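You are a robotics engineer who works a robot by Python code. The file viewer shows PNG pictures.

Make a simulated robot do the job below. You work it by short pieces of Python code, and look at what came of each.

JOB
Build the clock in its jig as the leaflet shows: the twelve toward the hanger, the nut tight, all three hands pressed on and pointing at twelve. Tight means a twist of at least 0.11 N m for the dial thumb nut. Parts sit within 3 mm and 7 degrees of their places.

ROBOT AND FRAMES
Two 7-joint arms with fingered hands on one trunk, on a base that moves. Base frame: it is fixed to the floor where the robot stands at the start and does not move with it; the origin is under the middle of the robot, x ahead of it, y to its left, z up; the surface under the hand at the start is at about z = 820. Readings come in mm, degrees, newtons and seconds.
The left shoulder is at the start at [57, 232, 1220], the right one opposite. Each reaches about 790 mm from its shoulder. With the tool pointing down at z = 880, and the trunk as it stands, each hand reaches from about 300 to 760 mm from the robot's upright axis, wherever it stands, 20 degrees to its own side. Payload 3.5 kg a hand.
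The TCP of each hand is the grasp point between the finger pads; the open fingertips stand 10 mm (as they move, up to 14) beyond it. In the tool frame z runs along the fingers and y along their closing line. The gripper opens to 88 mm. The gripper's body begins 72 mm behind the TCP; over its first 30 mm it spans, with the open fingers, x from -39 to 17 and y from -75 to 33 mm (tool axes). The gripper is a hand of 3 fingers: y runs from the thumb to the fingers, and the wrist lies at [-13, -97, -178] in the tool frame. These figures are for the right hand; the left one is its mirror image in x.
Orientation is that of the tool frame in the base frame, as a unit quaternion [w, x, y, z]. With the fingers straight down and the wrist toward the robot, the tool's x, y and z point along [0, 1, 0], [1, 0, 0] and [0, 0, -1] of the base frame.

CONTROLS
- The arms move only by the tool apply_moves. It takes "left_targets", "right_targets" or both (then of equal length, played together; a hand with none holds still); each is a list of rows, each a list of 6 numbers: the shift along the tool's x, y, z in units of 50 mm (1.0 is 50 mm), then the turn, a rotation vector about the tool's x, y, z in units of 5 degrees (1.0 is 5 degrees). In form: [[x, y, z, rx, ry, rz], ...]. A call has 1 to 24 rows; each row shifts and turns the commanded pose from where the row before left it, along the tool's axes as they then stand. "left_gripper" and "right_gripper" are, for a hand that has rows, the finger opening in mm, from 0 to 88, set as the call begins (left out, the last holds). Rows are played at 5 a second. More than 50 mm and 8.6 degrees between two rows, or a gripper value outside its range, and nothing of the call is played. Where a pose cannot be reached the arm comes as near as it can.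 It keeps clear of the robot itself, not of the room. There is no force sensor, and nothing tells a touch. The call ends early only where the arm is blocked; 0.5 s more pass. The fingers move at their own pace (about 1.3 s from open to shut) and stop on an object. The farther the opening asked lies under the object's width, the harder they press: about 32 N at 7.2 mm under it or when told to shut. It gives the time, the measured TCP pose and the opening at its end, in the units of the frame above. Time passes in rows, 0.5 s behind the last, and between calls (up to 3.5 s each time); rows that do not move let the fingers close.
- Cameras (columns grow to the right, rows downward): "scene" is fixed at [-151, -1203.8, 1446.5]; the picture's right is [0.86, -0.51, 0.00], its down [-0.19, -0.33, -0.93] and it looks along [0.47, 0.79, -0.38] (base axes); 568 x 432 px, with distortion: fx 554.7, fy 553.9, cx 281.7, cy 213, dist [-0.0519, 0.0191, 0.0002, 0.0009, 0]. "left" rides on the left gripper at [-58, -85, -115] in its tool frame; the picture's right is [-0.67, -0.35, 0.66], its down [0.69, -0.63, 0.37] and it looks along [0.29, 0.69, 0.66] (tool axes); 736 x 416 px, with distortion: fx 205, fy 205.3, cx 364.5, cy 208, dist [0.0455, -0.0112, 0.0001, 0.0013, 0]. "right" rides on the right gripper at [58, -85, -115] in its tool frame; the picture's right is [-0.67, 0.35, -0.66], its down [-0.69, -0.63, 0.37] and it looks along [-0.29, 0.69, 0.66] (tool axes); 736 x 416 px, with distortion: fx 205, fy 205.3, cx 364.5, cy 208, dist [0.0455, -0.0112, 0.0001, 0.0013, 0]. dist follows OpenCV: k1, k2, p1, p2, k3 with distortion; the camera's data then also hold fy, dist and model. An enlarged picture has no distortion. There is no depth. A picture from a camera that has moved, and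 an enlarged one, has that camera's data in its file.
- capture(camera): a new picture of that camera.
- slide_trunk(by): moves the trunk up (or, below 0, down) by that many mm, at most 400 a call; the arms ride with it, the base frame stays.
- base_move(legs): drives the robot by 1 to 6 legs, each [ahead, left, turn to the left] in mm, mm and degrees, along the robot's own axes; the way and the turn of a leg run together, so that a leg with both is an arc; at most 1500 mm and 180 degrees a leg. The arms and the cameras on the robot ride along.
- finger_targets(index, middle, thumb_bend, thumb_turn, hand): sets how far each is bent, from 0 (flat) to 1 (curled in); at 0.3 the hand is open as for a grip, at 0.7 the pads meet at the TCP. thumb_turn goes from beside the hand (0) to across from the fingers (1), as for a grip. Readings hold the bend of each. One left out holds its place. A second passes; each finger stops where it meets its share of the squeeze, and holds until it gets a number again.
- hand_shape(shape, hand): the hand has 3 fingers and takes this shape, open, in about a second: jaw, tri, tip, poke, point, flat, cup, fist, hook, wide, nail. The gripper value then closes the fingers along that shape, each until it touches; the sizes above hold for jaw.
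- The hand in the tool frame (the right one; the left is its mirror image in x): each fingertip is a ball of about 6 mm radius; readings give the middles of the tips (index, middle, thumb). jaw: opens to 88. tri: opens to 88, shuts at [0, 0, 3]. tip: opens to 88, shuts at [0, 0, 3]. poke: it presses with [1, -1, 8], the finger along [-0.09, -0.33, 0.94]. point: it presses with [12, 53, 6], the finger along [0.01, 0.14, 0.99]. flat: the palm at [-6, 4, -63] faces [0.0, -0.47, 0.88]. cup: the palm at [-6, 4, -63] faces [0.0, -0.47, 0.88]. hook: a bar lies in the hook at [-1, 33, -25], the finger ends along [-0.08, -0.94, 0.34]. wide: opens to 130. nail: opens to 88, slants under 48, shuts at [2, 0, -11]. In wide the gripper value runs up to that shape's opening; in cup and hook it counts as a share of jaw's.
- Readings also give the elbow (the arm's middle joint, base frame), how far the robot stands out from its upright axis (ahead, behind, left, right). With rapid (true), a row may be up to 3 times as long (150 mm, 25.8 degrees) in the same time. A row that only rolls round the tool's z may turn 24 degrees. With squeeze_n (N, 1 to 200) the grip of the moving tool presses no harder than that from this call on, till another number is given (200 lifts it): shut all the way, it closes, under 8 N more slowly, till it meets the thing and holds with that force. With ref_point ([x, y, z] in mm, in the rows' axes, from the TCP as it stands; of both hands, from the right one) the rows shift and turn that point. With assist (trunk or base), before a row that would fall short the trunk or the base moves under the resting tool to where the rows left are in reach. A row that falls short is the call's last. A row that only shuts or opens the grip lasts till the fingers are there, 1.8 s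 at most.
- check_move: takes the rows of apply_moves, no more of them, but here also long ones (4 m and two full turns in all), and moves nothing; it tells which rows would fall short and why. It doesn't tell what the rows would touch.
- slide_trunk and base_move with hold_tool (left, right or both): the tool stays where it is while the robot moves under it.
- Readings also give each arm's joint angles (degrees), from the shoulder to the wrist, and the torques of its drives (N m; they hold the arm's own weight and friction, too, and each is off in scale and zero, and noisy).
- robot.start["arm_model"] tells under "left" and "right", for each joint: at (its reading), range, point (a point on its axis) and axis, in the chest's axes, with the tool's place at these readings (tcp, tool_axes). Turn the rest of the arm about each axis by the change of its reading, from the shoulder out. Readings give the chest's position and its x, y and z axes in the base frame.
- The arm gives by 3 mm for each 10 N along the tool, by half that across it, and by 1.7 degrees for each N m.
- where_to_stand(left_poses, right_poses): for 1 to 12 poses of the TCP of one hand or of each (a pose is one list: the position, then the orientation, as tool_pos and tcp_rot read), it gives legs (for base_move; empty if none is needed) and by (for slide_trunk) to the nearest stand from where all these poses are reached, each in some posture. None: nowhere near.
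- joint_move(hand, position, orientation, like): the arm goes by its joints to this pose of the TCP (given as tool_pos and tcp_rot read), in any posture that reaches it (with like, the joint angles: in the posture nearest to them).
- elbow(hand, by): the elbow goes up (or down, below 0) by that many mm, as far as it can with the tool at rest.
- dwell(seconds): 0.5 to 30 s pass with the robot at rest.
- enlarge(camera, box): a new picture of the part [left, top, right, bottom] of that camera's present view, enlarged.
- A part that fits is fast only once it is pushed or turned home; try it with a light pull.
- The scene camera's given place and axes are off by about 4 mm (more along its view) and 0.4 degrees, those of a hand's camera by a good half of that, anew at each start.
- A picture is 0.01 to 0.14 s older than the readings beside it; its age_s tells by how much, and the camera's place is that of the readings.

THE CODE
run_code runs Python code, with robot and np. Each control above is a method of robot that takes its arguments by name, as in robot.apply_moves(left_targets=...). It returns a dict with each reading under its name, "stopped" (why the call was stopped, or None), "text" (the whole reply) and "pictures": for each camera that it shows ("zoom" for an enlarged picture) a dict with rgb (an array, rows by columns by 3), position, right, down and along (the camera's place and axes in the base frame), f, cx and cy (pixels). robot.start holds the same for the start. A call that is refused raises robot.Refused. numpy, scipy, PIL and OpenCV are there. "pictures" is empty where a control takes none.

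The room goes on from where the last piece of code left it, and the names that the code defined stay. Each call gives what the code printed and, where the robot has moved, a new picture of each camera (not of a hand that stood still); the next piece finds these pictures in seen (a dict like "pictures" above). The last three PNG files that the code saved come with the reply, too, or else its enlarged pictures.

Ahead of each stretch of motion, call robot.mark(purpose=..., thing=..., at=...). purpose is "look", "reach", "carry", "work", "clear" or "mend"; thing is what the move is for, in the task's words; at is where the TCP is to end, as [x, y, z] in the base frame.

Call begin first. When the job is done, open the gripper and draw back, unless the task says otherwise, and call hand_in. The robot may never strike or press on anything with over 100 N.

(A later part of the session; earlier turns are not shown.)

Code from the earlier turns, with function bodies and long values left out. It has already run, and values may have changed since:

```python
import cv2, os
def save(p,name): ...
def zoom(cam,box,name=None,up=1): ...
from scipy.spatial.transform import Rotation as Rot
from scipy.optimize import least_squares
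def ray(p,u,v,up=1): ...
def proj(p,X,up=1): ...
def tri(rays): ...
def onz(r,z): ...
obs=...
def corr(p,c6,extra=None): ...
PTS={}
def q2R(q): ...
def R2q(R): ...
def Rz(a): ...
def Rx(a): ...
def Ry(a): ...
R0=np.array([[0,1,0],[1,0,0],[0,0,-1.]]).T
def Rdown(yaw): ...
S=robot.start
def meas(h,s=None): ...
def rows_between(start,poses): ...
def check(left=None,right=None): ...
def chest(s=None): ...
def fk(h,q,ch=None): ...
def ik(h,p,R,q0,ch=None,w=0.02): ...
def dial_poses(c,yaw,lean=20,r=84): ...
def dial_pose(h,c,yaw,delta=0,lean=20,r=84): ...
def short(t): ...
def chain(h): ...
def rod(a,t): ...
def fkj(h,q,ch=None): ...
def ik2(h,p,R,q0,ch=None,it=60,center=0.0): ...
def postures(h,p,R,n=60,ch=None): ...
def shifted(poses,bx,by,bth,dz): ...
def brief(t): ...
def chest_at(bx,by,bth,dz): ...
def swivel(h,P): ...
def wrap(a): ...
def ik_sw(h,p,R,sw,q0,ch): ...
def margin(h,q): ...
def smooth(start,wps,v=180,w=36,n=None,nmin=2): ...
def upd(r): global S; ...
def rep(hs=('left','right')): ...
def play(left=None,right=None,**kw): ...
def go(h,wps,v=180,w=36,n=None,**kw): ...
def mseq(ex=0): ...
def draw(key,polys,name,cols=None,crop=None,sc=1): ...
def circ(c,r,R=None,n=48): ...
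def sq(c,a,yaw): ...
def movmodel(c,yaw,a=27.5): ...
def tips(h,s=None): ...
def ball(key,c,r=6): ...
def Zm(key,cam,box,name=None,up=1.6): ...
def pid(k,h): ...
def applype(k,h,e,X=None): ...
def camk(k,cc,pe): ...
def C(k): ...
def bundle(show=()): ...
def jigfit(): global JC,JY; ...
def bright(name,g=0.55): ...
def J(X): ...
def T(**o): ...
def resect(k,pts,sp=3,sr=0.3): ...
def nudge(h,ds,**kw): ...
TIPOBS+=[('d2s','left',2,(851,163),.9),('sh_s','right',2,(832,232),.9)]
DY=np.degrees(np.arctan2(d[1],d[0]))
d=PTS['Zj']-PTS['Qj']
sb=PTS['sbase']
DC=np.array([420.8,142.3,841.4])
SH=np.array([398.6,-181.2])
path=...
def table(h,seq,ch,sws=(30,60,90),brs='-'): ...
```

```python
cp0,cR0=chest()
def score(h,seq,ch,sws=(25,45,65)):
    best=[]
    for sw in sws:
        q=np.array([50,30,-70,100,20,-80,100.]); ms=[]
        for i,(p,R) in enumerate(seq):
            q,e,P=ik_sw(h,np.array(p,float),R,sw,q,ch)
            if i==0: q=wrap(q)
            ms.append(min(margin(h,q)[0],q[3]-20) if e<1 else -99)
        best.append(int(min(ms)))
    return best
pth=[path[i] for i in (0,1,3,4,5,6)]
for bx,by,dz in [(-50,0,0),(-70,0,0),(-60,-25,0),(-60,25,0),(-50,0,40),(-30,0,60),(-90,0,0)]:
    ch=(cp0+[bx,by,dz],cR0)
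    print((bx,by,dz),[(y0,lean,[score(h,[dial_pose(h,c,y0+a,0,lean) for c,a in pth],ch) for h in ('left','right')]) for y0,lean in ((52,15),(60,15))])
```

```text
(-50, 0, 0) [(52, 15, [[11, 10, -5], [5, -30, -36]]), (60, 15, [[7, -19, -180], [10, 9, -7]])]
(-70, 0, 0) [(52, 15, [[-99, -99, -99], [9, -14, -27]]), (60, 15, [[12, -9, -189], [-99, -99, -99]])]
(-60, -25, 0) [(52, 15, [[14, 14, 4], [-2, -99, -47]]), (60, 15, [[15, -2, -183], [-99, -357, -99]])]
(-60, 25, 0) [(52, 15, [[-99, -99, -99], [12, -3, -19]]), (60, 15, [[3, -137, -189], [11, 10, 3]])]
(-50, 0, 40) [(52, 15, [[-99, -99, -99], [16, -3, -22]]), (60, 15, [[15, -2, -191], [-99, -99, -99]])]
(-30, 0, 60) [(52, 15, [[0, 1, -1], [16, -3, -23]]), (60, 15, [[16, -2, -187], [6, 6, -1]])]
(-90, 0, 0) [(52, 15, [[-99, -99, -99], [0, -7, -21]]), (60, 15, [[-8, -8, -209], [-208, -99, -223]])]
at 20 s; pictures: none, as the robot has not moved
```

```python
def dense(seq,k=5):
    out=[seq[0]]
    for (p,R),(p2,R2) in zip(seq[:-1],seq[1:]):
        rv=Rot.from_matrix(R.T@R2).as_rotvec()
        for t in np.arange(1,k+1)/k: out.append((p+(p2-p)*t,R@Rot.from_rotvec(rv*t).as_matrix()))
    return out
def track(h,seq,q0,ch):
    q=np.array(q0,float); ms=[]; qs=[]
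    for p,R in dense(seq):
        q,e,P=ik2(h,np.array(p,float),R,q,ch,it=10,center=0.6)
        ms.append(margin(h,q)[0] if e<1 else -e); qs.append((q.copy(),swivel(h,P)))
    return min(ms),qs
np.set_printoptions(precision=0)
for bx in (0,-40):
  ch=(cp0+[bx,0,0],cR0)
  for h,y0 in (('left',48),('left',56),('right',52),('right',60)):
    seq=[dial_pose(h,c,y0+a,0,15) for c,a in [([*DC[:2],900],0)]+path]
    res=[]
    for q,P in postures(h,*seq[0],n=30,ch=ch):
        m,qs=track(h,seq,q,ch); res.append((m,q,qs[0][1],qs[-1][0],qs[-1][1]))
    res.sort(key=lambda r:-r[0])
    print(bx,h,y0)
    for r in res[:3]: print('    margin %.0f'%r[0],r[1],'sw %.0f'%r[2],r[3],'sw %.0f'%r[4])
np.set_printoptions(precision=2)
```

```text
0 left 48
    margin 6 [  -4.   -6.  -16.  138.    8. -120.   91.] sw -9 [ 58.  -2. -40.  52.  81. -72.  -1.] sw 37
    margin 5 [   6.   20.  -27.  139.   37. -141.  132.] sw 18 [ 59.  -1. -43.  53.  83. -71.  -1.] sw 40
    margin -121 [  71.   60.  -97.  141.   71. -123. -160.] sw 103 [  76.    8.  -80.   52.  -90.   46. -170.] sw 86
0 left 56
    margin 7 [  -6.  -13.  -19.  137.   -4. -118.   94.] sw -16 [ 53.   1. -41.  63.  73. -72.  12.] sw 36
    margin -42 [ 101.   44. -126.  139.   78. -105. -138.] sw 126 [  81.   14.  -93.   64.  -90.   32. -170.] sw 100
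    margin -42 [  71.   54.  -95.  139.   85. -136. -144.] sw 99 [  81.   14.  -93.   64.  -90.   32. -170.] sw 100
0 right 52
    margin 4 [ 44.  -8. -15.  77.  60. -98.  18.] sw 9 [ -12.   -0.  -22.  134.   -1. -115.  111.] sw -8
    margin 4 [ 60.  18. -53.  78.  81. -68.  30.] sw 57 [ -10.    5.  -25.  134.    5. -121.  120.] sw -1
    margin -1 [ 110.   16. -130.   78.   18.    9.  120.] sw 147 [  -8.   10.  -27.  134.   11. -126.  127.] sw 5
0 right 60
    margin 2 [ 49.  -8. -15.  68.  66. -97.  10.] sw 12 [ -12.    6.  -20.  135.    7. -112.  106.] sw 1
    margin 2 [ 61.  13. -48.  69.  87. -72.  16.] sw 52 [  -8.   16.  -24.  136.   15. -120.  119.] sw 12
    margin -3 [  91.   22. -100.   70.  126.  -31.    1.] sw 110 [  -4.   25.  -29.  136.   24. -126.  133.] sw 23
-40 left 48
    margin 13 [   4.   -7.  -12.  131.   10. -119.   91.] sw -7 [ 69.  -7. -34.  28.  87. -68. -17.] sw 36
    margin 8 [  32.   48.  -49.  133.   65. -139.  169.] sw 56 [ 70.  -6. -42.  28.  94. -66. -17.] sw 45
    margin -199 [  85.   58. -109.  133.   68. -106. -166.] sw 115 [  77.   -4.  -67.   22.  -88.   56. -170.] sw 74
-40 left 56
    margin 14 [  10.    9.  -24.  130.   29. -143.  131.] sw 9 [ 61.  -1. -40.  47.  79. -67.   1.] sw 39
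    margin 13 [   3.  -10.  -15.  130.    2. -122.   99.] sw -11 [ 60.  -2. -38.  47.  78. -67.   1.] sw 37
    margin -33 [ 107.   42. -131.  132. -160.   92.  -21.] sw 137 [ 100.   -1. -141.   47. -141.  -29.  -56.] sw 157
-40 right 52
    margin 10 [ 55.   1. -25.  64.  70. -84.  15.] sw 26 [  -4.    1.  -19.  128.    4. -119.  114.] sw -3
    margin 10 [ 51. -16.   2.  64.  51. -97.   5.] sw -3 [  -5.   -1.  -18.  128.    1. -117.  111.] sw -5
    margin 3 [  91.   21. -101.   65.  125.  -30.    7.] sw 111 [   0.   11.  -25.  128.   17. -129.  130.] sw 10
-40 right 60
    margin 9 [ 59.  -3. -19.  53.  73. -86.   3.] sw 21 [  -3.    7.  -18.  129.   11. -115.  109.] sw 6
    margin 8 [ 69.  10. -52.  53.  96. -67.   5.] sw 58 [   1.   19.  -24.  130.   23. -123.  126.] sw 20
    margin -5 [ 100.   12. -122.   54.  -15.   32.  128.] sw 136 [   5.   28.  -30.  130.   32. -128.  139.] sw 31
at 20 s; pictures: none, as the robot has not moved
```

```python
def carry_path(total=-115,n=12,z=890):
    t=np.linspace(0,1,n+1)[1:]
    cs=[np.array([DC[0]+(SH[0]-DC[0])*s+25*np.sin(np.pi*s),DC[1]+(SH[1]-DC[1])*s,z]) for s in t]
    return [([*DC[:2],900],0),([*DC[:2],841.4],0),([*DC[:2],z],0)]+[(c,total*s) for c,s in zip(cs,t)]+[([*SH,846],total)]
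for bx in (0,-40):
  for lean in (12,20):
    for y0 in (35,45,55,65):
        seq=[([400,-280,990],Rdown(15)),([450,-100,950],Rdown(35))]+[dial_pose('right',c,y0+a,0,lean) for c,a in carry_path()]
        print(bx,lean,y0,brief(check(right=shifted(seq,bx,0,0,0))))
```

```text
0 12 35 r row 1, 2, 3, 4, 5, 6, 7, 8, 9, 10, 11, 12, 13, 14, 15, 16, 17, 18 the arm would meet the other arm 6.0
0 12 45 r row 1, 2, 3, 4, 5, 6, 7, 8, 9, 10, 11, 12, 13, 14, 15, 16, 17, 18 the arm would meet the other arm 6.0
0 12 55 r row 1, 2, 3, 4, 5, 6, 7, 8, 9, 10, 11, 12, 13, 14, 15, 16, 17, 18 the arm would meet the other arm 6.0
0 12 65 r row 1, 2, 3, 4, 5, 6, 7, 8, 9, 10, 11, 12, 13, 14, 15, 16, 17, 18 the arm would meet the other arm 6.0
0 20 35 r row 1, 2, 3, 4, 5, 6, 7, 8, 9, 10, 11, 12, 13, 14, 15, 16, 17, 18 the arm would meet the other arm 6.0
0 20 45 r row 1, 2, 3, 4, 5, 6, 7, 8, 9, 10, 11, 12, 13, 14, 15, 16, 17, 18 the arm would meet the other arm 6.0
0 20 55 r row 1, 2, 3, 4, 5, 6, 7, 8, 9, 10, 11, 12, 13, 14, 15, 16, 17, 18 the arm would meet the other arm 6.0
0 20 65 r row 1, 2, 3, 4, 5, 6, 7, 8, 9, 10, 11, 12, 13, 14, 15, 16, 17, 18 the arm would meet the other arm 6.0
-40 12 35 r row 2, 3, 4, 5, 6, 7, 8, 9, 10, 11, 12, 13, 14, 15, 16, 17, 18 the arm would meet the other arm 184.0
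-40 12 45 r row 2, 3, 4, 5, 6, 7, 8, 9, 10, 11, 12, 13, 14, 15, 16, 17, 18 the arm would meet the other arm 184.0
-40 12 55 r row 2, 3, 4, 5, 6, 7, 8, 9, 10, 11, 12, 13, 14, 15, 16, 17, 18 the arm would meet the other arm 184.0
-40 12 65 r row 2, 3, 4, 5, 6, 7, 8, 9, 10, 11, 12, 13, 14, 15, 16, 17, 18 the arm would meet the other arm 184.0
-40 20 35 r row 2, 3, 4, 5, 6, 7, 8, 9, 10, 11, 12, 13, 14, 15, 16, 17, 18 the arm would meet the other arm 184.0
-40 20 45 r row 2, 3, 4, 5, 6, 7, 8, 9, 10, 11, 12, 13, 14, 15, 16, 17, 18 the arm would meet the other arm 184.0
-40 20 55 r row 2, 3, 4, 5, 6, 7, 8, 9, 10, 11, 12, 13, 14, 15, 16, 17, 18 the arm would meet the other arm 184.0
-40 20 65 r row 2, 3, 4, 5, 6, 7, 8, 9, 10, 11, 12, 13, 14, 15, 16, 17, 18 the arm would meet the other arm 184.0
at 20 s; pictures: scene
```

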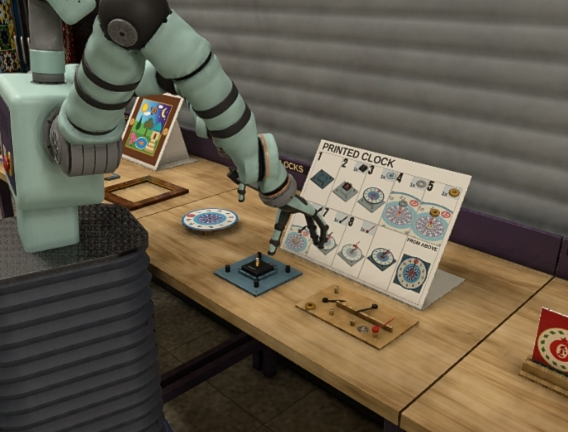

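```python
def both_seq(yl,yr,lean,total=-115):
    cp=carry_path(total)
    L=[([420,0,1000],Rdown(5)),([400,130,950],Rdown(yl*0.5))]+[dial_pose('left',c,yl+a,0,lean) for c,a in cp]
    Rr=[([400,-330,1000],Rdown(15)),([450,-130,950],Rdown(35))]+[dial_pose('right',c,yr+a,0,lean) for c,a in cp]
    return L,Rr
for bx in (0,-40):
  for lean in (15,25):
    for y0 in (25,35,45,55):
        L,Rr=both_seq(y0,y0,lean)
        print(bx,lean,y0,brief(check(left=shifted(L,bx,0,0,0),right=shifted(Rr,bx,0,0,0))))
```

```text
0 15 25 l row 17, 18 the arm is stretched 10.0 | r row 17 the arm would meet the robot's body 8.0
0 15 35 OK
0 15 45 OK
0 15 55 l row 3, 4, 5, 6 joint 7 at its end 87.0
0 25 25 l row 17, 18 the arm is stretched 41.0
0 25 35 l row 17, 18 the arm is stretched 5.0
0 25 45 OK
0 25 55 l row 3, 4 joint 7 at its end 89.0
-40 15 25 l row 16, 17, 18 the arm is stretched 11.0 | r row 17 the arm would meet the robot's body 9.0
-40 15 35 l row 17, 18 the arm is stretched 16.0
-40 15 45 OK
-40 15 55 OK
-40 25 25 l row 16, 17, 18 the arm is stretched 40.0
-40 25 35 l row 16, 17, 18 the arm is stretched 4.0
-40 25 45 l row 17, 18 the arm is stretched 8.0
-40 25 55 OK
at 20 s; pictures: scene
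```

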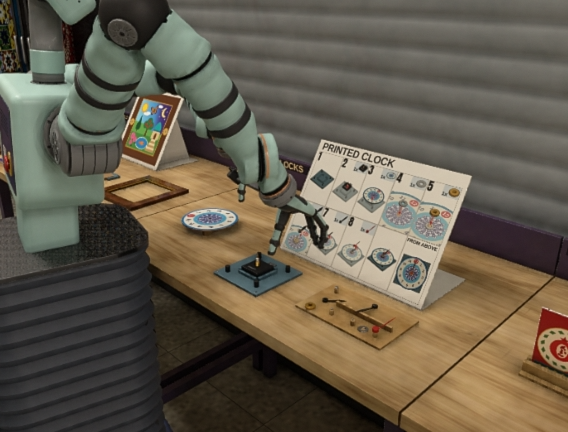

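```python
TIP={'left':(np.array([-5,31,3.2]),np.array([0,-32,3.2])),'right':(np.array([5,31,3.2]),np.array([0,-32,3.2]))}
LEAN=16; Y0=42
def rim_pose(h,c,yaw,gap):
    # c: dial centre at the height of the ball centres; gap: radial clearance of the tips (below 0: squeeze)
    sg=1 if h=='left' else -1
    R=Rx(-sg*LEAN)@R0; a,b=TIP[h]; d=R@(a-b); d/=np.linalg.norm(d)
    ax=np.cross(d,[1,0,0]); R=Rot.from_rotvec(ax/np.linalg.norm(ax)*np.arccos(d[0])).as_matrix()@R
    half=np.linalg.norm(a-b)/2; r=np.sqrt(86**2-half**2)+gap
    p=np.array([0,sg*r,0])-R@(a+b)/2
    return np.array(c)+Rz(yaw)@p,Rz(yaw)@R
ZB=839.8
def cpath(total=-115,n=12,z=890):
    t=np.linspace(0,1,n+1)[1:]
    return [(np.array([DC[0]+(SH[0]-DC[0])*s+25*np.sin(np.pi*s),DC[1]+(SH[1]-DC[1])*s,z]),total*s) for s in t]
WL=[([420,0,1000],Rdown(5)),([395,140,945],Rz(21)@Rx(-8)@R0),rim_pose('left',[*DC[:2],885],Y0,11),rim_pose('left',[*DC[:2],848],Y0,9)]
WR=[([400,-330,1000],Rdown(15)),([450,-120,950],Rz(33)@Rx(8)@R0),rim_pose('right',[*DC[:2],885],Y0,11),rim_pose('right',[*DC[:2],848],Y0,9)]
rest=lambda h:[rim_pose(h,[*DC[:2],ZB],Y0,-3.5),rim_pose(h,[*DC[:2],888],Y0,-3.5)]+[rim_pose(h,c,Y0+a,-3.5) for c,a in cpath()]+[rim_pose(h,[*SH,844],Y0-115,-3.5)]
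t=check(left=WL+rest('left'),right=WR+rest('right')); print(t)
if 'every row' in t:
    robot.mark(purpose='reach',thing='dial',at=list(rim_pose('right',[*DC[:2],ZB],Y0,0)[0]))
    play(left=smooth(meas('left'),WL,n=20),right=smooth(meas('right'),WR,n=20),left_gripper=50,right_gripper=50); rep()
    for h,W_ in (('left',WL),('right',WR)): print(h,'err',meas(h)[0]-W_[-1][0],np.degrees(Rot.from_matrix(meas(h)[1]@W_[-1][1].T).as_rotvec()))
```

```text
every row is in reach
left fingertips at the last pose, as now bent (base frame): [[483.0, -195.0, 844.0], [496.0, -190.0, 841.0], [458.0, -118.0, 846.0]]
right fingertips at the last pose, as now bent (base frame): [[337.0, -250.0, 847.0], [324.0, -254.0, 842.0], [311.0, -154.0, 848.0]]
left [358.1 213.3 851.9] yaw 46.3 z-axis [0.184, -0.206, -0.961] w 50.4 q [26.0, 54.0, -57.6, 135.3, 49.3, -123.6, 166.0] 
   tips [[-5.3, 31.1, 4.2], [8.5, 31.3, 3.4], [-0.9, -30.8, 3.4]] [0.47, 0.48, 0.47, 1.0]
right [482.1  75.5 852.9] yaw 37.6 z-axis [-0.183, 0.197, -0.963] w 49.4 q [52.3, 18.0, -53.8, 82.4, 64.0, -66.3, 47.8] 
   tips [[5.2, 31.1, 3.5], [-9.1, 31.0, 2.9], [0.3, -32.2, 2.7]] [0.47, 0.47, 0.48, 1.0]
t 25.5 stopped None chest [-2.5, 0.1, 1204.6]
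left err [-1.16  2.21  1.52] [-0.05 -0.01 -0.04]
right err [-0.68  1.59  2.52] [-0.48 -0.05 -0.03]
at 26 s; pictures: scene, right, left
```

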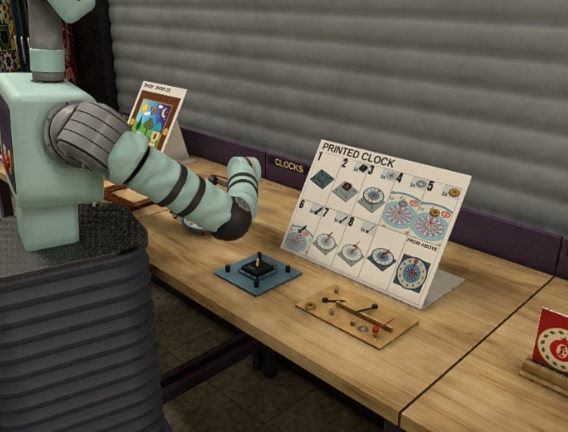

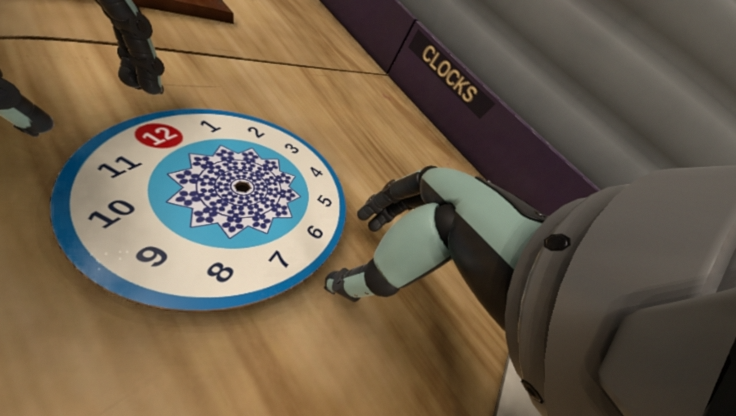

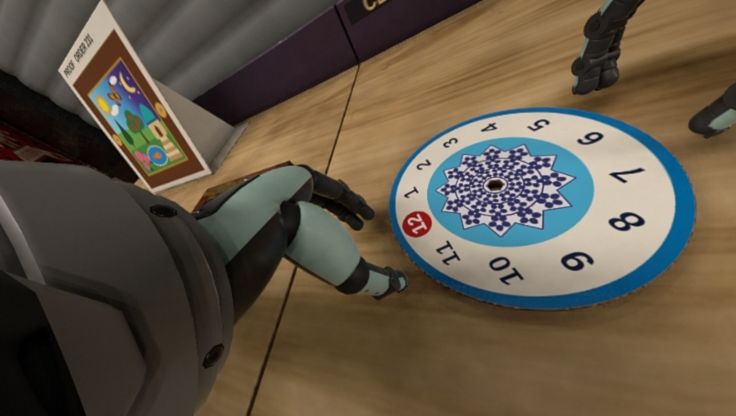

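```python
Zm('d3l','left',[340,40,736,330],'z1.png'); Zm('d3r','right',[0,40,400,330],'z2.png')
draw('d3l',[circ([*DC[:2],843.05],80),circ([*DC[:2],843.05],4.5)]+[ball('d3l',t) for t in np.r_[tips('left'),tips('right')]]+[[PTS[n]] for n in ('dial12','dial6','dial8','dial9','dial2')],'z1.png')
draw('d3r',[circ([*DC[:2],843.05],80),circ([*DC[:2],843.05],4.5)]+[ball('d3r',t) for t in np.r_[tips('left'),tips('right')]]+[[PTS[n]] for n in ('dial12','dial6','dial8','dial9','dial2')],'z2.png');
```

```text
at 26 s; pictures: z1.png, z2.png
```

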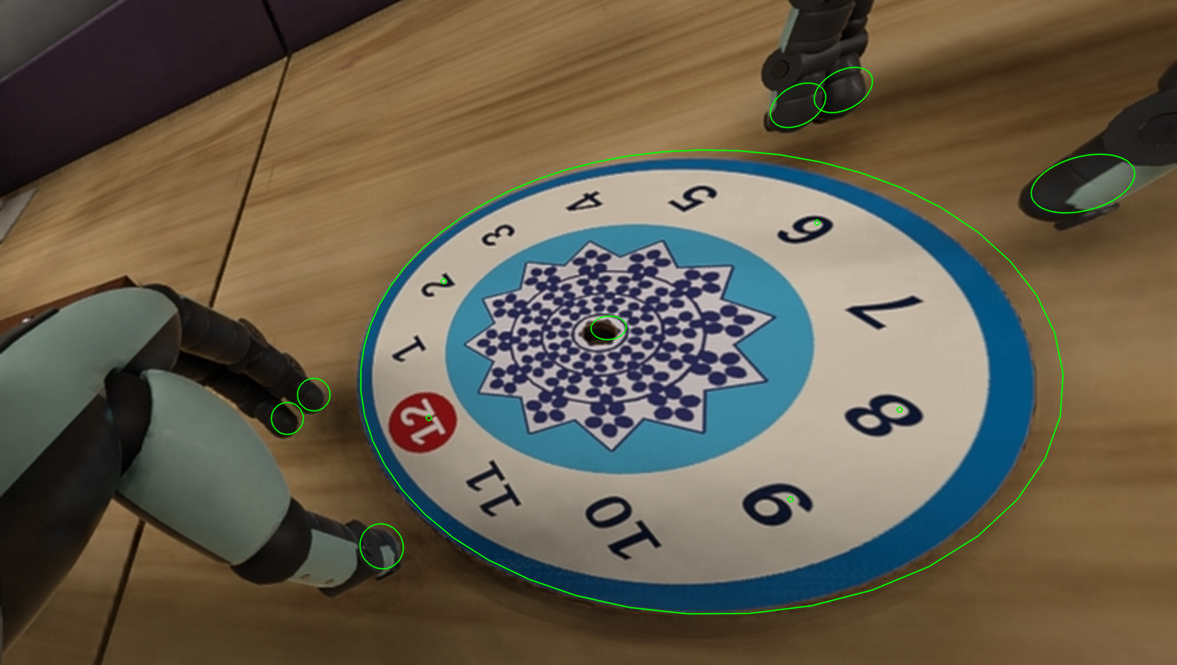

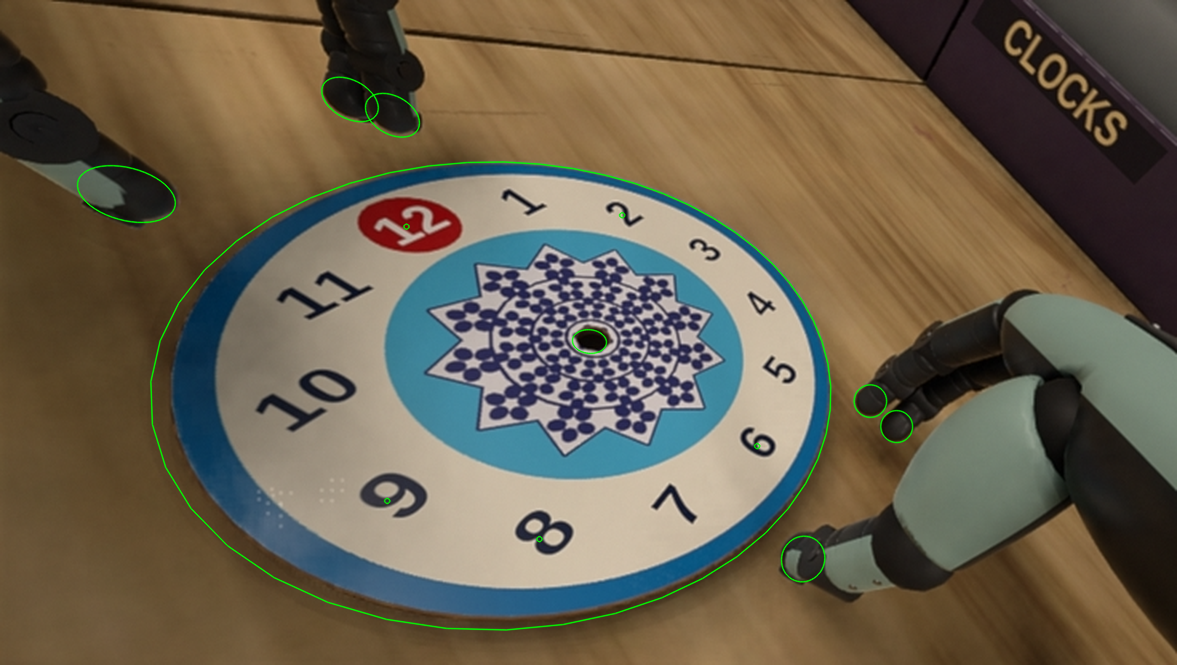

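```python
from scipy.ndimage import map_coordinates, gaussian_filter
for n,(a,b) in {'dialc':((601,331),(592,339)),'dial12':((422,422),(410,225)),'dial8':((885,415),(545,532)),'dial9':((777,503),(393,494)),'dial6':((805,229),(758,441)),'dial2':((438,285),(624,212))}.items(): obs[n]['d3l']=a; obs[n]['d3r']=b
TIPOBS+=[('d3l','right',0,(796,108),.9),('d3l','right',1,(838,98),.9),('d3l','right',2,(1070,192),.9),('d3r','left',0,(394,114),.9),('d3r','left',1,(349,99),.9),('d3r','left',2,(127,195),.9)]
bundle(['dialc','dial12','dial6','pin'])
def samp(k,X,ch=0,sig=0.6):
    p=C(k); im=gaussian_filter(p['rgb'][...,ch].astype(float),sig); uv=np.atleast_2d(proj(p,X.reshape(-1,3)))
    return map_coordinates(im,[uv[:,1],uv[:,0]],order=1,cval=np.nan).reshape(X.shape[:-1])
def ring_edges(k,c,R,r,sign,win=4,thr=6,n=90,ch=0):
    th=np.linspace(0,2*np.pi,n,endpoint=False); rr=np.arange(r-win,r+win,0.1)
    X=np.array(c)+np.stack([np.outer(np.cos(th),rr),np.outer(np.sin(th),rr),np.zeros((n,len(rr)))],-1)@R.T
    v=samp(k,X,ch); g=sign*np.gradient(gaussian_filter(np.nan_to_num(v),(0,2)),axis=1)*10; out=[]
    for i in range(n):
        if np.isnan(v[i]).any(): continue
        j=g[i].argmax()
        if g[i,j]>thr*4 and 3<j<len(rr)-4: out.append(proj(C(k),X[i,j]))
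    return np.array(out)
RR=[45.5,73.0]
def fit_dial(keys,c,R=np.eye(3),free_r=False,its=2,level=False,pr=True):
    c=np.array(c,float); rs=list(RR)
    for it in range(its):
        E=[(k,i,ring_edges(k,c,R,rs[i],sg,win=4 if it==0 else 2)) for k in keys for i,sg in ((0,1),(1,-1))]
        rays=[(i,C(k)['position'],np.array([ray(C(k),*uv)[1] for uv in e])) for k,i,e in E if len(e)]
        def f(x):
            Rn=Rot.from_rotvec([x[3]*(not level),x[4]*(not level),0]).as_matrix()@R; n=Rn[:,2]; out=[]
            for i,o,D in rays:
                P=o+D*(((x[:3]-o)@n)/(D@n))[:,None]; out.append(np.linalg.norm(P-x[:3],axis=1)-(x[5+i] if free_r else rs[i]))
            return np.concatenate(out)
        s=least_squares(f,np.r_[c,0,0,rs],loss='cauchy',f_scale=0.3); c=s.x[:3]
        if not level: R=Rot.from_rotvec([s.x[3],s.x[4],0]).as_matrix()@R
        if free_r: rs=list(s.x[5:])
    ang=[]
    for k in keys:
        th=np.radians(np.arange(0,360,0.25)); rr=np.arange(49,71,0.5)
        X=c+np.stack([np.outer(np.cos(th),rr),np.outer(np.sin(th),rr),np.zeros((len(th),len(rr)))],-1)@R.T
        r_,g_=samp(k,X,0),samp(k,X,1); m=(np.nan_to_num(r_)>2.2*np.nan_to_num(g_)+12)
        if m.sum()>200:
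            P=(X[m]-c)@R; (cx,cy),rad=cv2.minEnclosingCircle(P[:,:2].astype(np.float32)); ang.append((round(float(np.degrees(np.arctan2(cy,cx))),2),round(rad,1)))
    if pr: print(keys,'c',c,'tilt',np.degrees(R[:2,2]),'r',np.array(rs),'12 at',ang,'n',len(s.fun),'mad %.2f'%np.median(np.abs(s.fun)))
    return c,R,rs,ang
c,R,rs,_=fit_dial(['d3l','d3r'],PTS['dialc'],free_r=True,its=3); RR=rs
for k in ['d3l','d3r','d2l','d2s','dl']: fit_dial([k],c)
for k in ['d3l','d3r']:
    e=ring_edges(k,c,R,78.8,1,win=2.5,thr=2); print(k,np.percentile([np.linalg.norm(onz(ray(C(k),*uv),c[2])-c) for uv in e],[10,30,50,70,90]))
```

```text
dialc [421.54 143.65 841.97] [0.21 0.11 0.01 0.09 0.21]
dial12 [383.54 190.71 841.87] [0.3  0.21 0.22 0.52 0.16]
dial6 [459.7   96.87 841.93] [0.09 0.43 0.22 0.19 0.24]
pin [ 398.9  -181.06  878.22] [0.21 0.34 0.23 0.2 ]
{'left': array([-2.36,  1.86, -2.44, -0.06, -0.05, -0.07]), 'right': array([-0.76,  1.54, -2.17,  0.06,  0.06, -0.2 ]), 'scene': array([ 2.35, -0.43,  3.71,  0.23,  0.1 , -0.23])} cost 69.70140536341495 n 256
   ('left', 358.1, 213.3, 851.9) [ 0.27 -0.49  0.53 -0.05 -0.03  0.05]
   ('left', 398.0, -178.8, 1023.5) [-0.08 -0.   -0.45 -0.01  0.01  0.01]
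   ('left', 398.5, -177.4, 895.3) [ 0.64  0.87  0.49  0.02 -0.02 -0.03]
   ('left', 398.6, -181.0, 863.9) [-0.28 -0.3  -0.45 -0.01  0.02  0.01]
   ('left', 406.3, -10.5, 1153.8) [ 0.06  0.2   0.61  0.04 -0.04 -0.02]
   ('left', 669.6, 102.4, 882.7) [-0.27 -0.02 -0.45  0.01  0.   -0.02]
   ('right', 335.9, -431.3, 1023.8) [-0.2  -0.66  0.4  -0.09  0.02 -0.02]
   ('right', 343.2, -433.0, 1009.6) [ 0.11  0.19 -0.03  0.03 -0.06 -0.  ]
   ('right', 343.3, -430.3, 882.2) [-0.05  0.04  0.    0.01 -0.01  0.04]
   ('right', 343.6, -430.4, 882.2) [ 0.02  0.16 -0.33  0.01 -0.02  0.03]
   ('right', 482.1, 75.5, 852.9) [-0.18  0.06 -0.24  0.02  0.   -0.07]
['d3l', 'd3r'] c [421.82 144.32 841.07] tilt [-0.26  0.12] r [46.92 74.12] 12 at [(129.05, 11.0), (128.55, 11.2)] n 360 mad 0.11
['d3l'] c [421.47 144.07 841.52] tilt [-0.01 -0.04] r [46.92 74.12] 12 at [(129.03, 11.0)] n 180 mad 0.02
['d3r'] c [422.12 144.66 840.58] tilt [-0.08 -0.18] r [46.92 74.12] 12 at [(128.89, 11.2)] n 180 mad 0.08
['d2l'] c [422.22 146.02 840.36] tilt [ 0.06 -0.07] r [46.92 74.12] 12 at [(129.04, 11.1)] n 180 mad 0.08
['d2s'] c [425.32 152.44 838.02] tilt [0.01 0.02] r [46.92 74.12] 12 at [(129.08, 10.9)] n 180 mad 0.10
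['dl'] c [422.24 144.7  839.67] tilt [ 0.   -0.07] r [46.92 74.12] 12 at [(128.99, 11.2)] n 147 mad 0.01
d3l [79.49 79.65 79.88 80.05 80.22]
d3r [79.05 79.22 79.3  79.39 79.57]
at 26 s; pictures: none, as the robot has not moved
```

```python
DC=np.array([421.7,144.0,841.5]); ZB=838.2
W_={h:[rim_pose(h,[*DC[:2],ZB+1],Y0,5),rim_pose(h,[*DC[:2],ZB],Y0,1),rim_pose(h,[*DC[:2],ZB],Y0,-4.0)] for h in ('left','right')}
q0={h:np.array(S[h+'_joint torques']) for h in W_}
play(left=smooth(meas('left'),W_['left'],n=7),right=smooth(meas('right'),W_['right'],n=7)); rep()
for h in W_: print(h,'err',meas(h)[0]-W_[h][-1][0],np.degrees(Rot.from_matrix(meas(h)[1]@W_[h][-1][1].T).as_rotvec()),'dtorque',np.array(S[h+'_joint torques'])-q0[h])
def dialviews(tag,c,names=('z1.png','z2.png')):
    Zm(tag+'l','left',[300,40,736,330],None); Zm(tag+'r','right',[0,40,440,330],None)
    c,R,_,ang=fit_dial([tag+'l',tag+'r'],c,its=3)
    for k in 'lr': fit_dial([tag+k],c,R)
    for h in ('left','right'): print(h,'tips: radius',np.linalg.norm((tips(h)-c)[:,:2],axis=1),'height',(tips(h)-c)@R[:,2])
    return c,R,ang
c,R,ang=dialviews('d4',DC)
Zm('d4a','left',[560,30,736,170],'z1.png'); Zm('d4b','right',[0,30,190,170],'z2.png')
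```

```text
left [368.  203.2 841.5] yaw 46.3 z-axis [0.181, -0.204, -0.962] w 50.8 q [17.8, 44.8, -48.1, 131.2, 42.7, -123.0, 154.1] 
   tips [[-4.4, 31.2, 4.1], [8.5, 31.3, 3.4], [0.9, -30.9, 2.8]] [0.47, 0.48, 0.47, 1.0]
right [474.8  84.5 839.5] yaw 37.6 z-axis [-0.181, 0.202, -0.963] w 49.9 q [51.2, 16.1, -54.7, 80.7, 61.3, -64.2, 47.5] 
   tips [[5.2, 31.1, 3.5], [-9.1, 31.0, 2.9], [-1.4, -31.5, 1.9]] [0.47, 0.47, 0.48, 1.0]
t 27.2 stopped None chest [-2.8, 0.1, 1205.1]
left err [-0.86  0.07  0.92] [ 0.04  0.21 -0.05] dtorque [-0.21 -1.38 -0.16  1.18 -0.19  0.38  0.01]
right err [-0.19 -0.77 -1.08] [-0.18 -0.2  -0.08] dtorque [ 0.14 -2.07 -0.48  1.36  0.46  0.34  0.13]
['d4l', 'd4r'] c [421.7  144.54 841.23] tilt [-0.85 -0.25] r [46.92 74.12] 12 at [(128.17, 11.0), (127.08, 11.2)] n 360 mad 0.39
['d4l'] c [421.2  144.41 841.87] tilt [ 0.05 -0.07] r [46.92 74.12] 12 at [(128.4, 11.0)] n 180 mad 0.08
['d4r'] c [422.74 144.71 841.54] tilt [-0.1   0.09] r [46.92 74.12] 12 at [(128.26, 11.2)] n 180 mad 0.07
left tips: radius [82.49 93.98 83.49] height [-3.13 -5.87 -0.97]
right tips: radius [82.54 95.17 84.89] height [-5.29 -8.65 -3.36]
at 27 s; pictures: scene, right, left, z1.png, z2.png
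```

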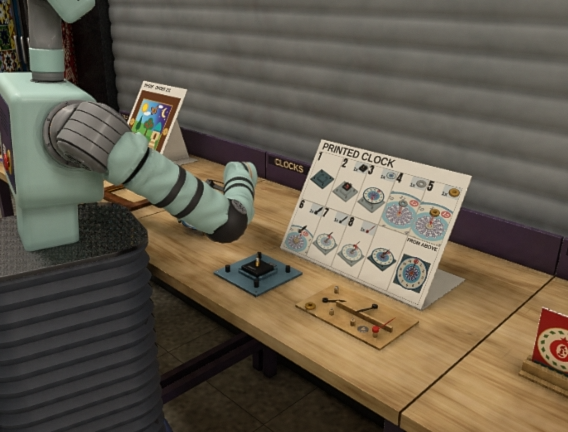

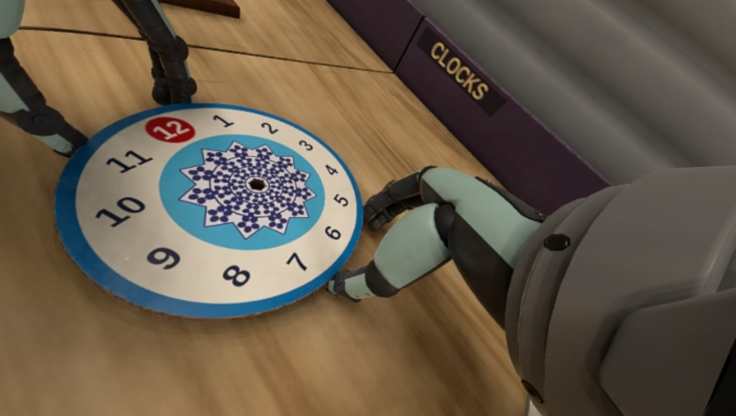

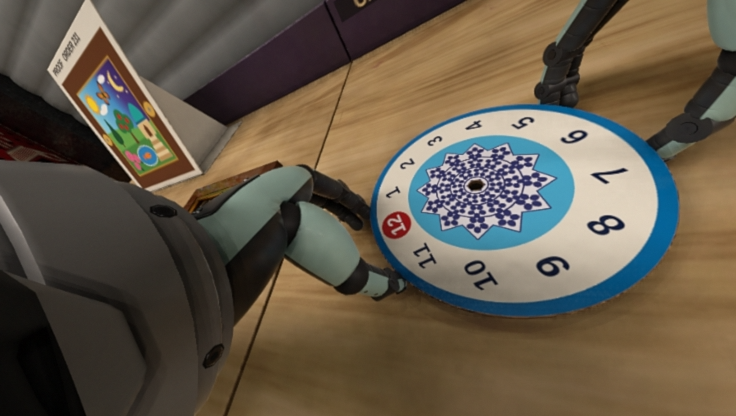

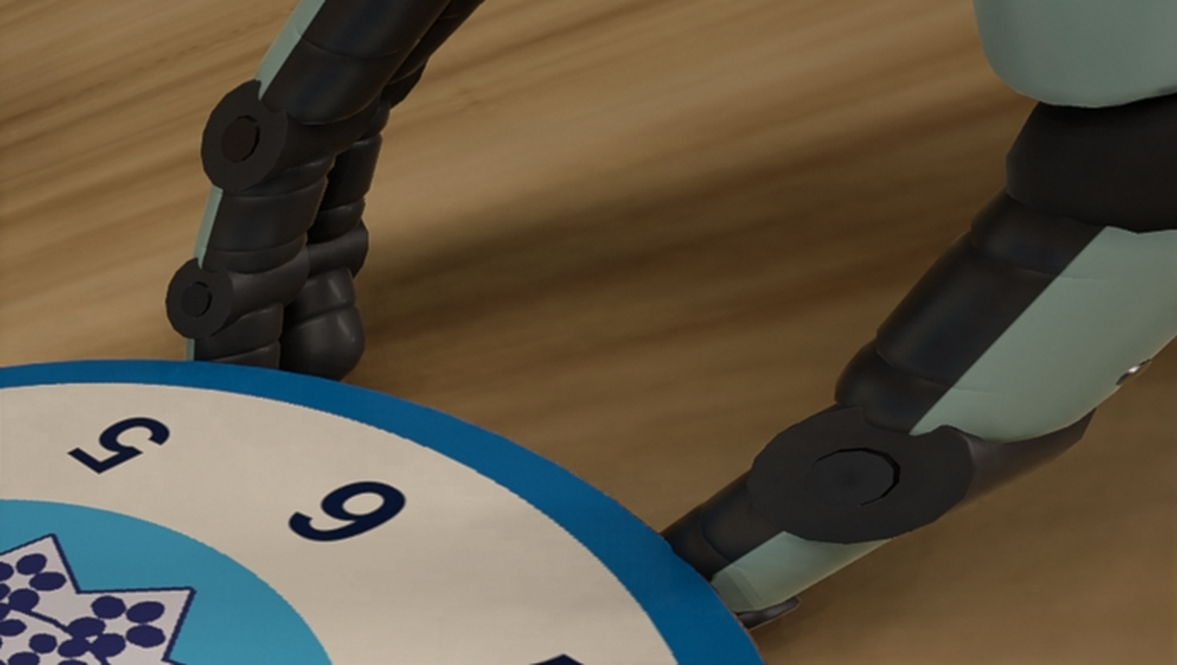

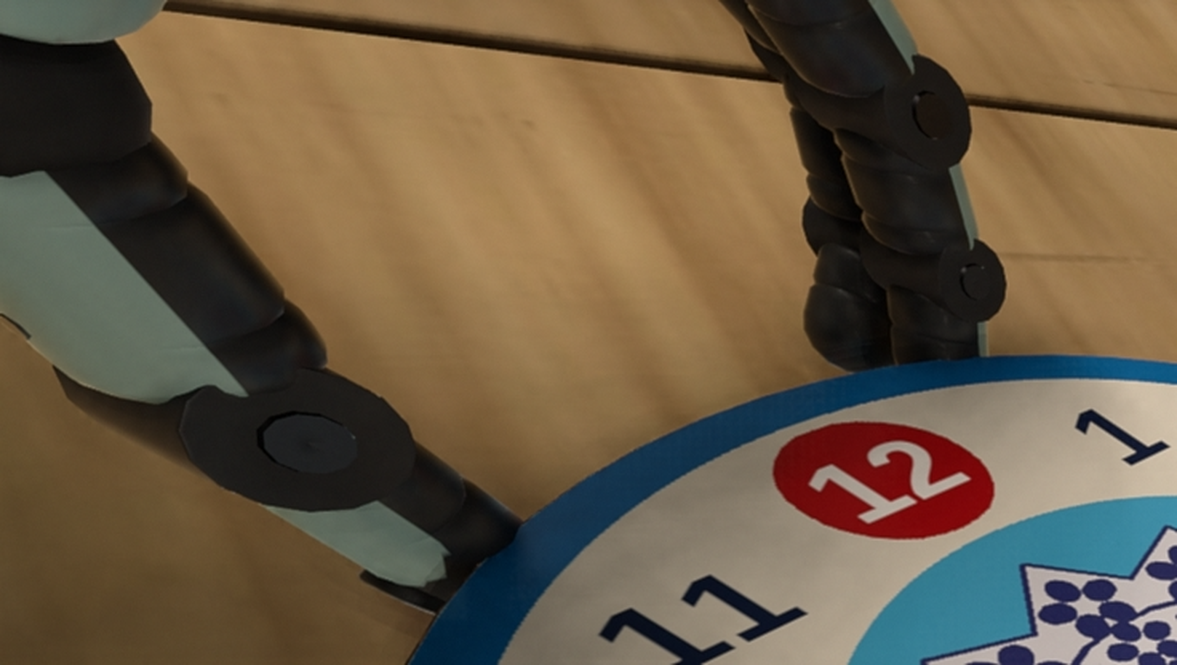

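```python
GAP=-5.5
def play_nom(start,seqs,**kw):
    a={h+'_targets':rows_between(start[h],seqs[h]) for h in seqs}
    r=upd(robot.apply_moves(**a,**kw))
    for h in seqs: NOM[h]=seqs[h][-1]; print(h,'err',meas(h)[0]-NOM[h][0],np.degrees(Rot.from_matrix(meas(h)[1]@NOM[h][1].T).as_rotvec()),'q',S[h+'_joint angles'])
    print('t',S['t'],S['stopped'],S['chest position'])
NOM={h:W_[h][-1] for h in W_}
robot.mark(purpose='carry',thing='dial',at=list(rim_pose('right',[*SH,844],Y0-115,GAP)[0]))
seq={h:[rim_pose(h,[*DC[:2],ZB+dz],Y0,g) for dz,g in ((0,-5),(0.5,GAP),(3,GAP),(8,GAP),(16,GAP),(25,GAP),(32,GAP),(35,GAP))] for h in NOM}
play_nom(dict(NOM),seq)
c,R,ang=dialviews('d5',DC+[0,0,35])
```

```text
left err [-2.87 -0.72  0.12] [ 0.1   0.06 -0.03] q [12.8, 36.6, -36.9, 135.6, 46.0, -133.5, 147.3]
right err [ 0.42 -1.88 -2.78] [-0.18  0.05 -0.05] q [53.5, 17.7, -53.3, 85.1, 64.7, -69.7, 51.5]
t 29.3 None [-2.6, 0.0, 1205.0]
['d5l', 'd5r'] c [421.83 143.32 877.6 ] tilt [-0.4  -0.29] r [46.92 74.12] 12 at [(128.95, 10.9), (127.36, 11.2)] n 346 mad 0.20
['d5l'] c [421.83 141.84 876.7 ] tilt [-0.35 -0.25] r [46.92 74.12] 12 at [(127.5, 11.0)] n 180 mad 0.08
['d5r'] c [421.86 143.47 877.5 ] tilt [-0.49 -0.35] r [46.92 74.12] 12 at [(127.38, 11.2)] n 180 mad 0.09
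left tips: radius [80.72 93.82 83.78] height [-4.42 -8.32 -2.37]
right tips: radius [81.32 93.78 82.71] height [ -6.49 -11.17  -7.44]
at 29 s; pictures: scene, right, left, 272_zoom.png, 273_zoom.png
```

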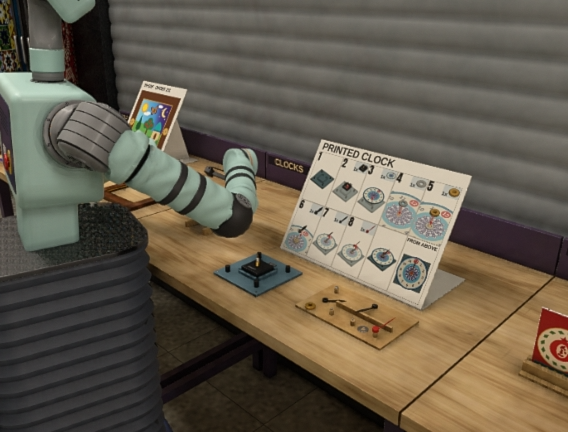

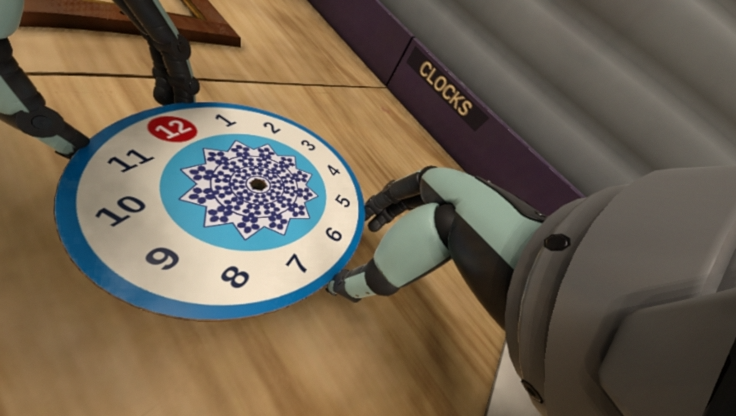

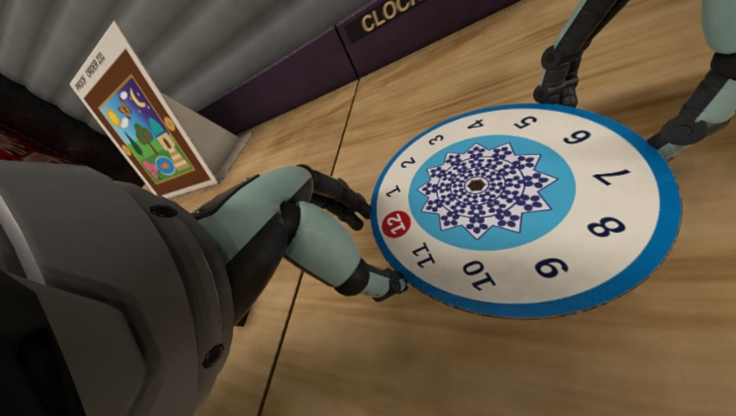

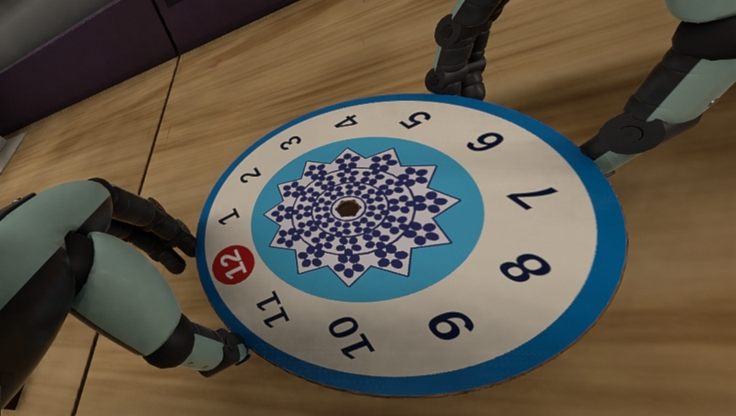

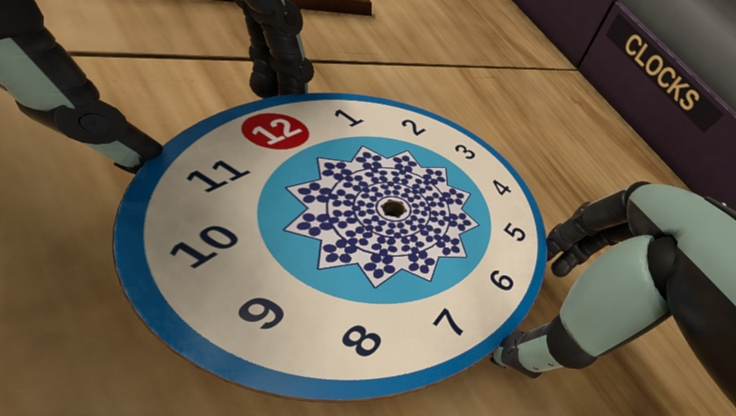

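```python
n=24; vel=np.minimum(1,np.minimum((np.arange(n)+0.6)/4,(n-np.arange(n)-0.4)/4)); ss=np.cumsum(vel)/vel.sum()
TOT=-113.4; z0=ZB+35
def cen(s): return np.array([DC[0]+(SH[0]-DC[0])*s+22*np.sin(np.pi*s),DC[1]+(SH[1]-DC[1])*s,z0+(885-z0)*min(1,s*2)+4*np.sin(np.pi*s)])
seq={h:[rim_pose(h,cen(s),Y0+TOT*s,GAP) for s in ss] for h in NOM}
t=robot.check_move(**{h+'_targets':rows_between(NOM[h],seq[h]) for h in seq})['text']; print(t)
t2=robot.check_move(**{h+'_targets':rows_between(NOM[h],seq[h][1::2]+[rim_pose(h,[*SH,842],Y0+TOT,GAP),rim_pose(h,[*SH,842],Y0+TOT-3,GAP),rim_pose(h,[*SH,843],Y0+TOT,8),rim_pose(h,[*SH,880],Y0+TOT,12)]) for h in seq})['text']; print(t2)
if 'every row' in t and 'every row' in t2:
    play_nom(dict(NOM),seq)
    c,R,ang=dialviews('d6',[*SH,889])
```

```text
every row is in reach
left fingertips at the last pose, as now bent (base frame): [[479.0, -188.0, 885.0], [492.0, -183.0, 881.0], [459.0, -128.0, 886.0]]
right fingertips at the last pose, as now bent (base frame): [[337.0, -234.0, 883.0], [324.0, -238.0, 879.0], [317.0, -177.0, 882.0]]
every row is in reach
left fingertips at the last pose, as now bent (base frame): [[495.0, -182.0, 880.0], [509.0, -177.0, 876.0], [476.0, -122.0, 881.0]]
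right fingertips at the last pose, as now bent (base frame): [[321.0, -239.0, 878.0], [308.0, -243.0, 874.0], [300.0, -182.0, 877.0]]
left err [ 0.67 -2.13 -0.78] [0.24 0.04 0.02] q [67.9, 4.6, -55.7, 56.6, 94.5, -67.2, 7.7]
right err [-0.96 -2.8  -1.88] [ 0.14  0.06 -0.12] q [-3.1, 0.7, -26.8, 135.6, 15.4, -148.6, 143.6]
t 34.6 None [-1.9, -1.7, 1205.6]
['d6l', 'd6r'] c [ 397.41 -182.08  891.88] tilt [-0.78 -3.81] r [46.92 74.12] 12 at [(13.79, 10.6), (14.87, 10.2)] n 97 mad 0.65
['d6l'] c [ 396.98 -183.02  892.3 ] tilt [-1.78 -4.26] r [46.92 74.12] 12 at [(15.7, 10.5)] n 52 mad 0.28
['d6r'] c [ 396.61 -181.72  893.87] tilt [ 1.68 -4.14] r [46.92 74.12] 12 at [(14.5, 10.3)] n 51 mad 0.68
left tips: radius [83.11 94.55 80.57] height [ -8.2  -12.78 -10.05]
right tips: radius [83.16 93.19 80.2 ] height [-4.41 -8.86 -8.14]
at 35 s; pictures: scene, right, left, 278_zoom.png, 279_zoom.png
```

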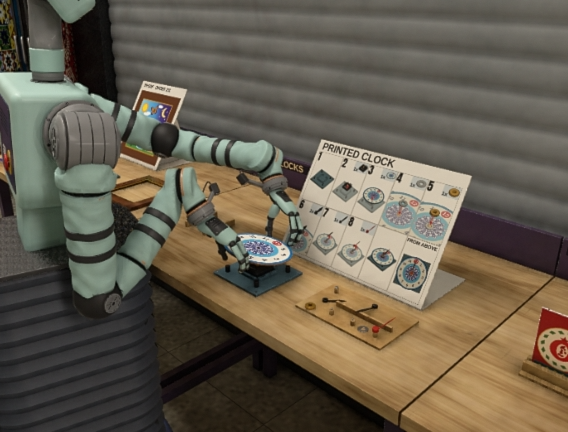

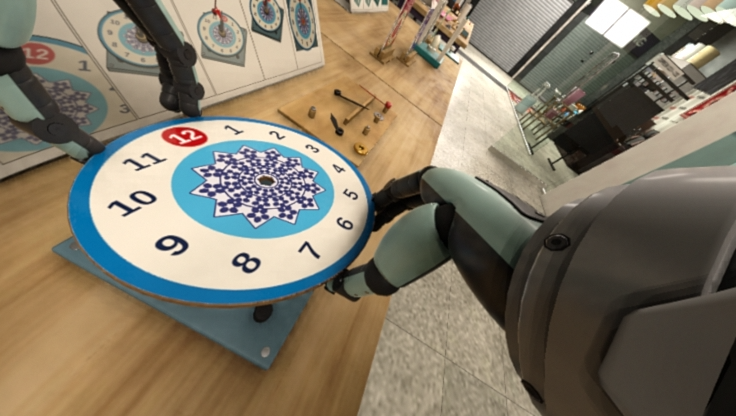

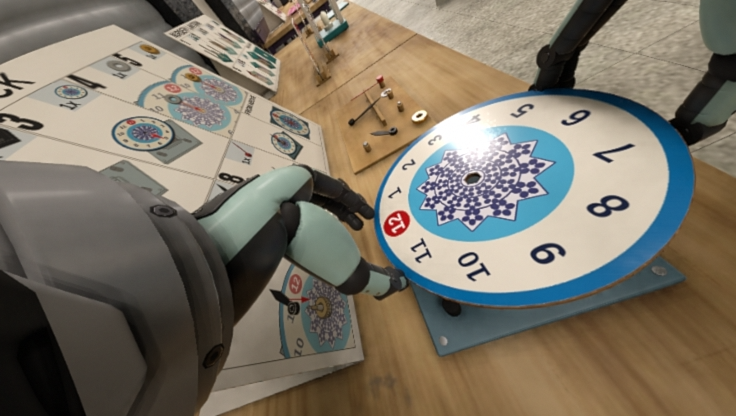

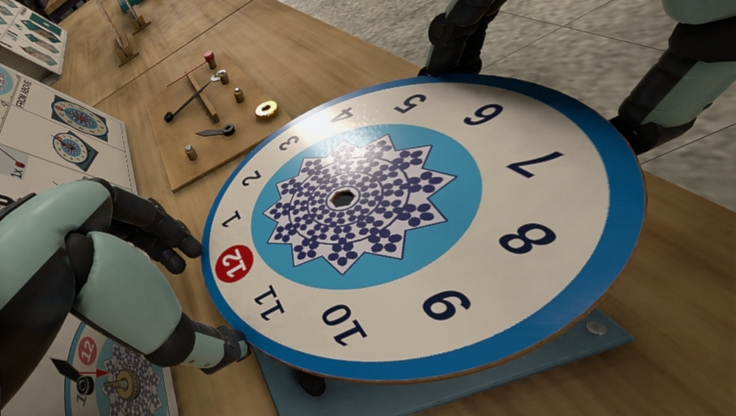

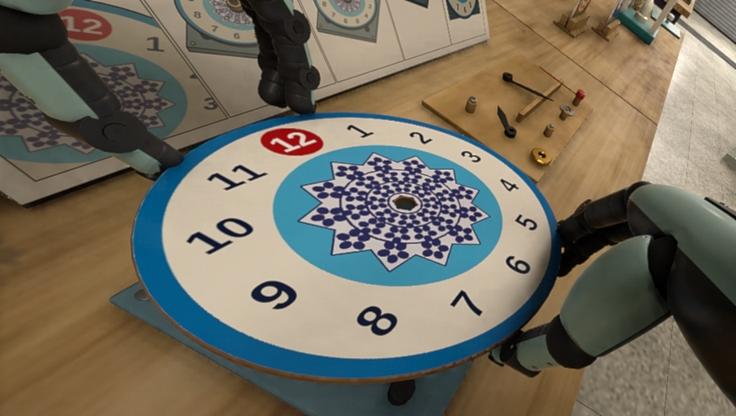

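```python
pp={'c':((345,198),(405,203)),'12':((234,264),(292,141)),'9':((447,306),(275,296)),'8':((527,238),(377,320)),'6':((484,115),(518,265)),'2':((252,179),(420,139))}
X={}
for n_,(a,b) in pp.items():
    X[n_],e=tri([ray(C('d6l'),*a),ray(C('d6r'),*b)]); print(n_,X[n_],e)
P=np.array(list(X.values())); nrm=np.linalg.svd(P-P.mean(0))[2][2]; nrm*=np.sign(nrm[2])
ax=np.cross([0,0,1],nrm); Rn=Rot.from_rotvec(ax/np.linalg.norm(ax)*np.arccos(nrm[2])).as_matrix()
c,R,_,ang=fit_dial(['d6l','d6r'],X['c'],Rn,its=3)
for k in 'lr': fit_dial(['d6'+k],c,R)
for h in ('left','right'):
    loc=(tips(h)-c)@R; print(h,'radius',np.linalg.norm(loc[:,:2],axis=1),'height',loc[:,2],S[h+'_fingertips'])
Zm('d6a','left',[520,30,736,170],'z1.png'); Zm('d6b','right',[20,60,230,190],'z2.png'); Zm('d6s','scene',[210,215,310,300],'z3.png',1.8)
bright('z1.png',0.7); bright('z2.png',0.7)
```

```text
c [ 397.99 -187.85  892.48] [0.48 0.48]
12 [ 457.26 -173.14  883.25] [0.51 0.51]
9 [ 384.18 -129.1   897.18] [0.58 0.58]
8 [ 357.18 -144.74  901.62] [0.64 0.64]
6 [ 339.94 -203.57  899.88] [0.49 0.49]
2 [ 439.65 -231.72  881.38] [0.8 0.8]
['d6l', 'd6r'] c [ 398.49 -188.03  891.61] tilt [ 9.18 -3.74] r [46.92 74.12] 12 at [(12.14, 11.1), (14.25, 11.2)] n 326 mad 0.19
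['d6l'] c [ 399.17 -188.95  892.6 ] tilt [ 9.06 -3.79] r [46.92 74.12] 12 at [(14.03, 11.0)] n 169 mad 0.08
['d6r'] c [ 398.48 -187.92  891.6 ] tilt [ 9.18 -3.7 ] r [46.92 74.12] 12 at [(14.1, 11.2)] n 180 mad 0.08
left radius [81.87 94.12 83.87] height [6.   3.51 0.59] [[-4.5, 30.4, 2.8], [8.5, 31.3, 3.4], [-1.1, -31.0, 1.7]]
right radius [79.03 88.86 79.29] height [-15.03 -21.65 -22.23] [[5.0, 33.3, 3.4], [-8.4, 30.9, 4.5], [0.5, -32.9, 3.6]]
at 35 s; pictures: z3.png, z1.png, z2.png
```

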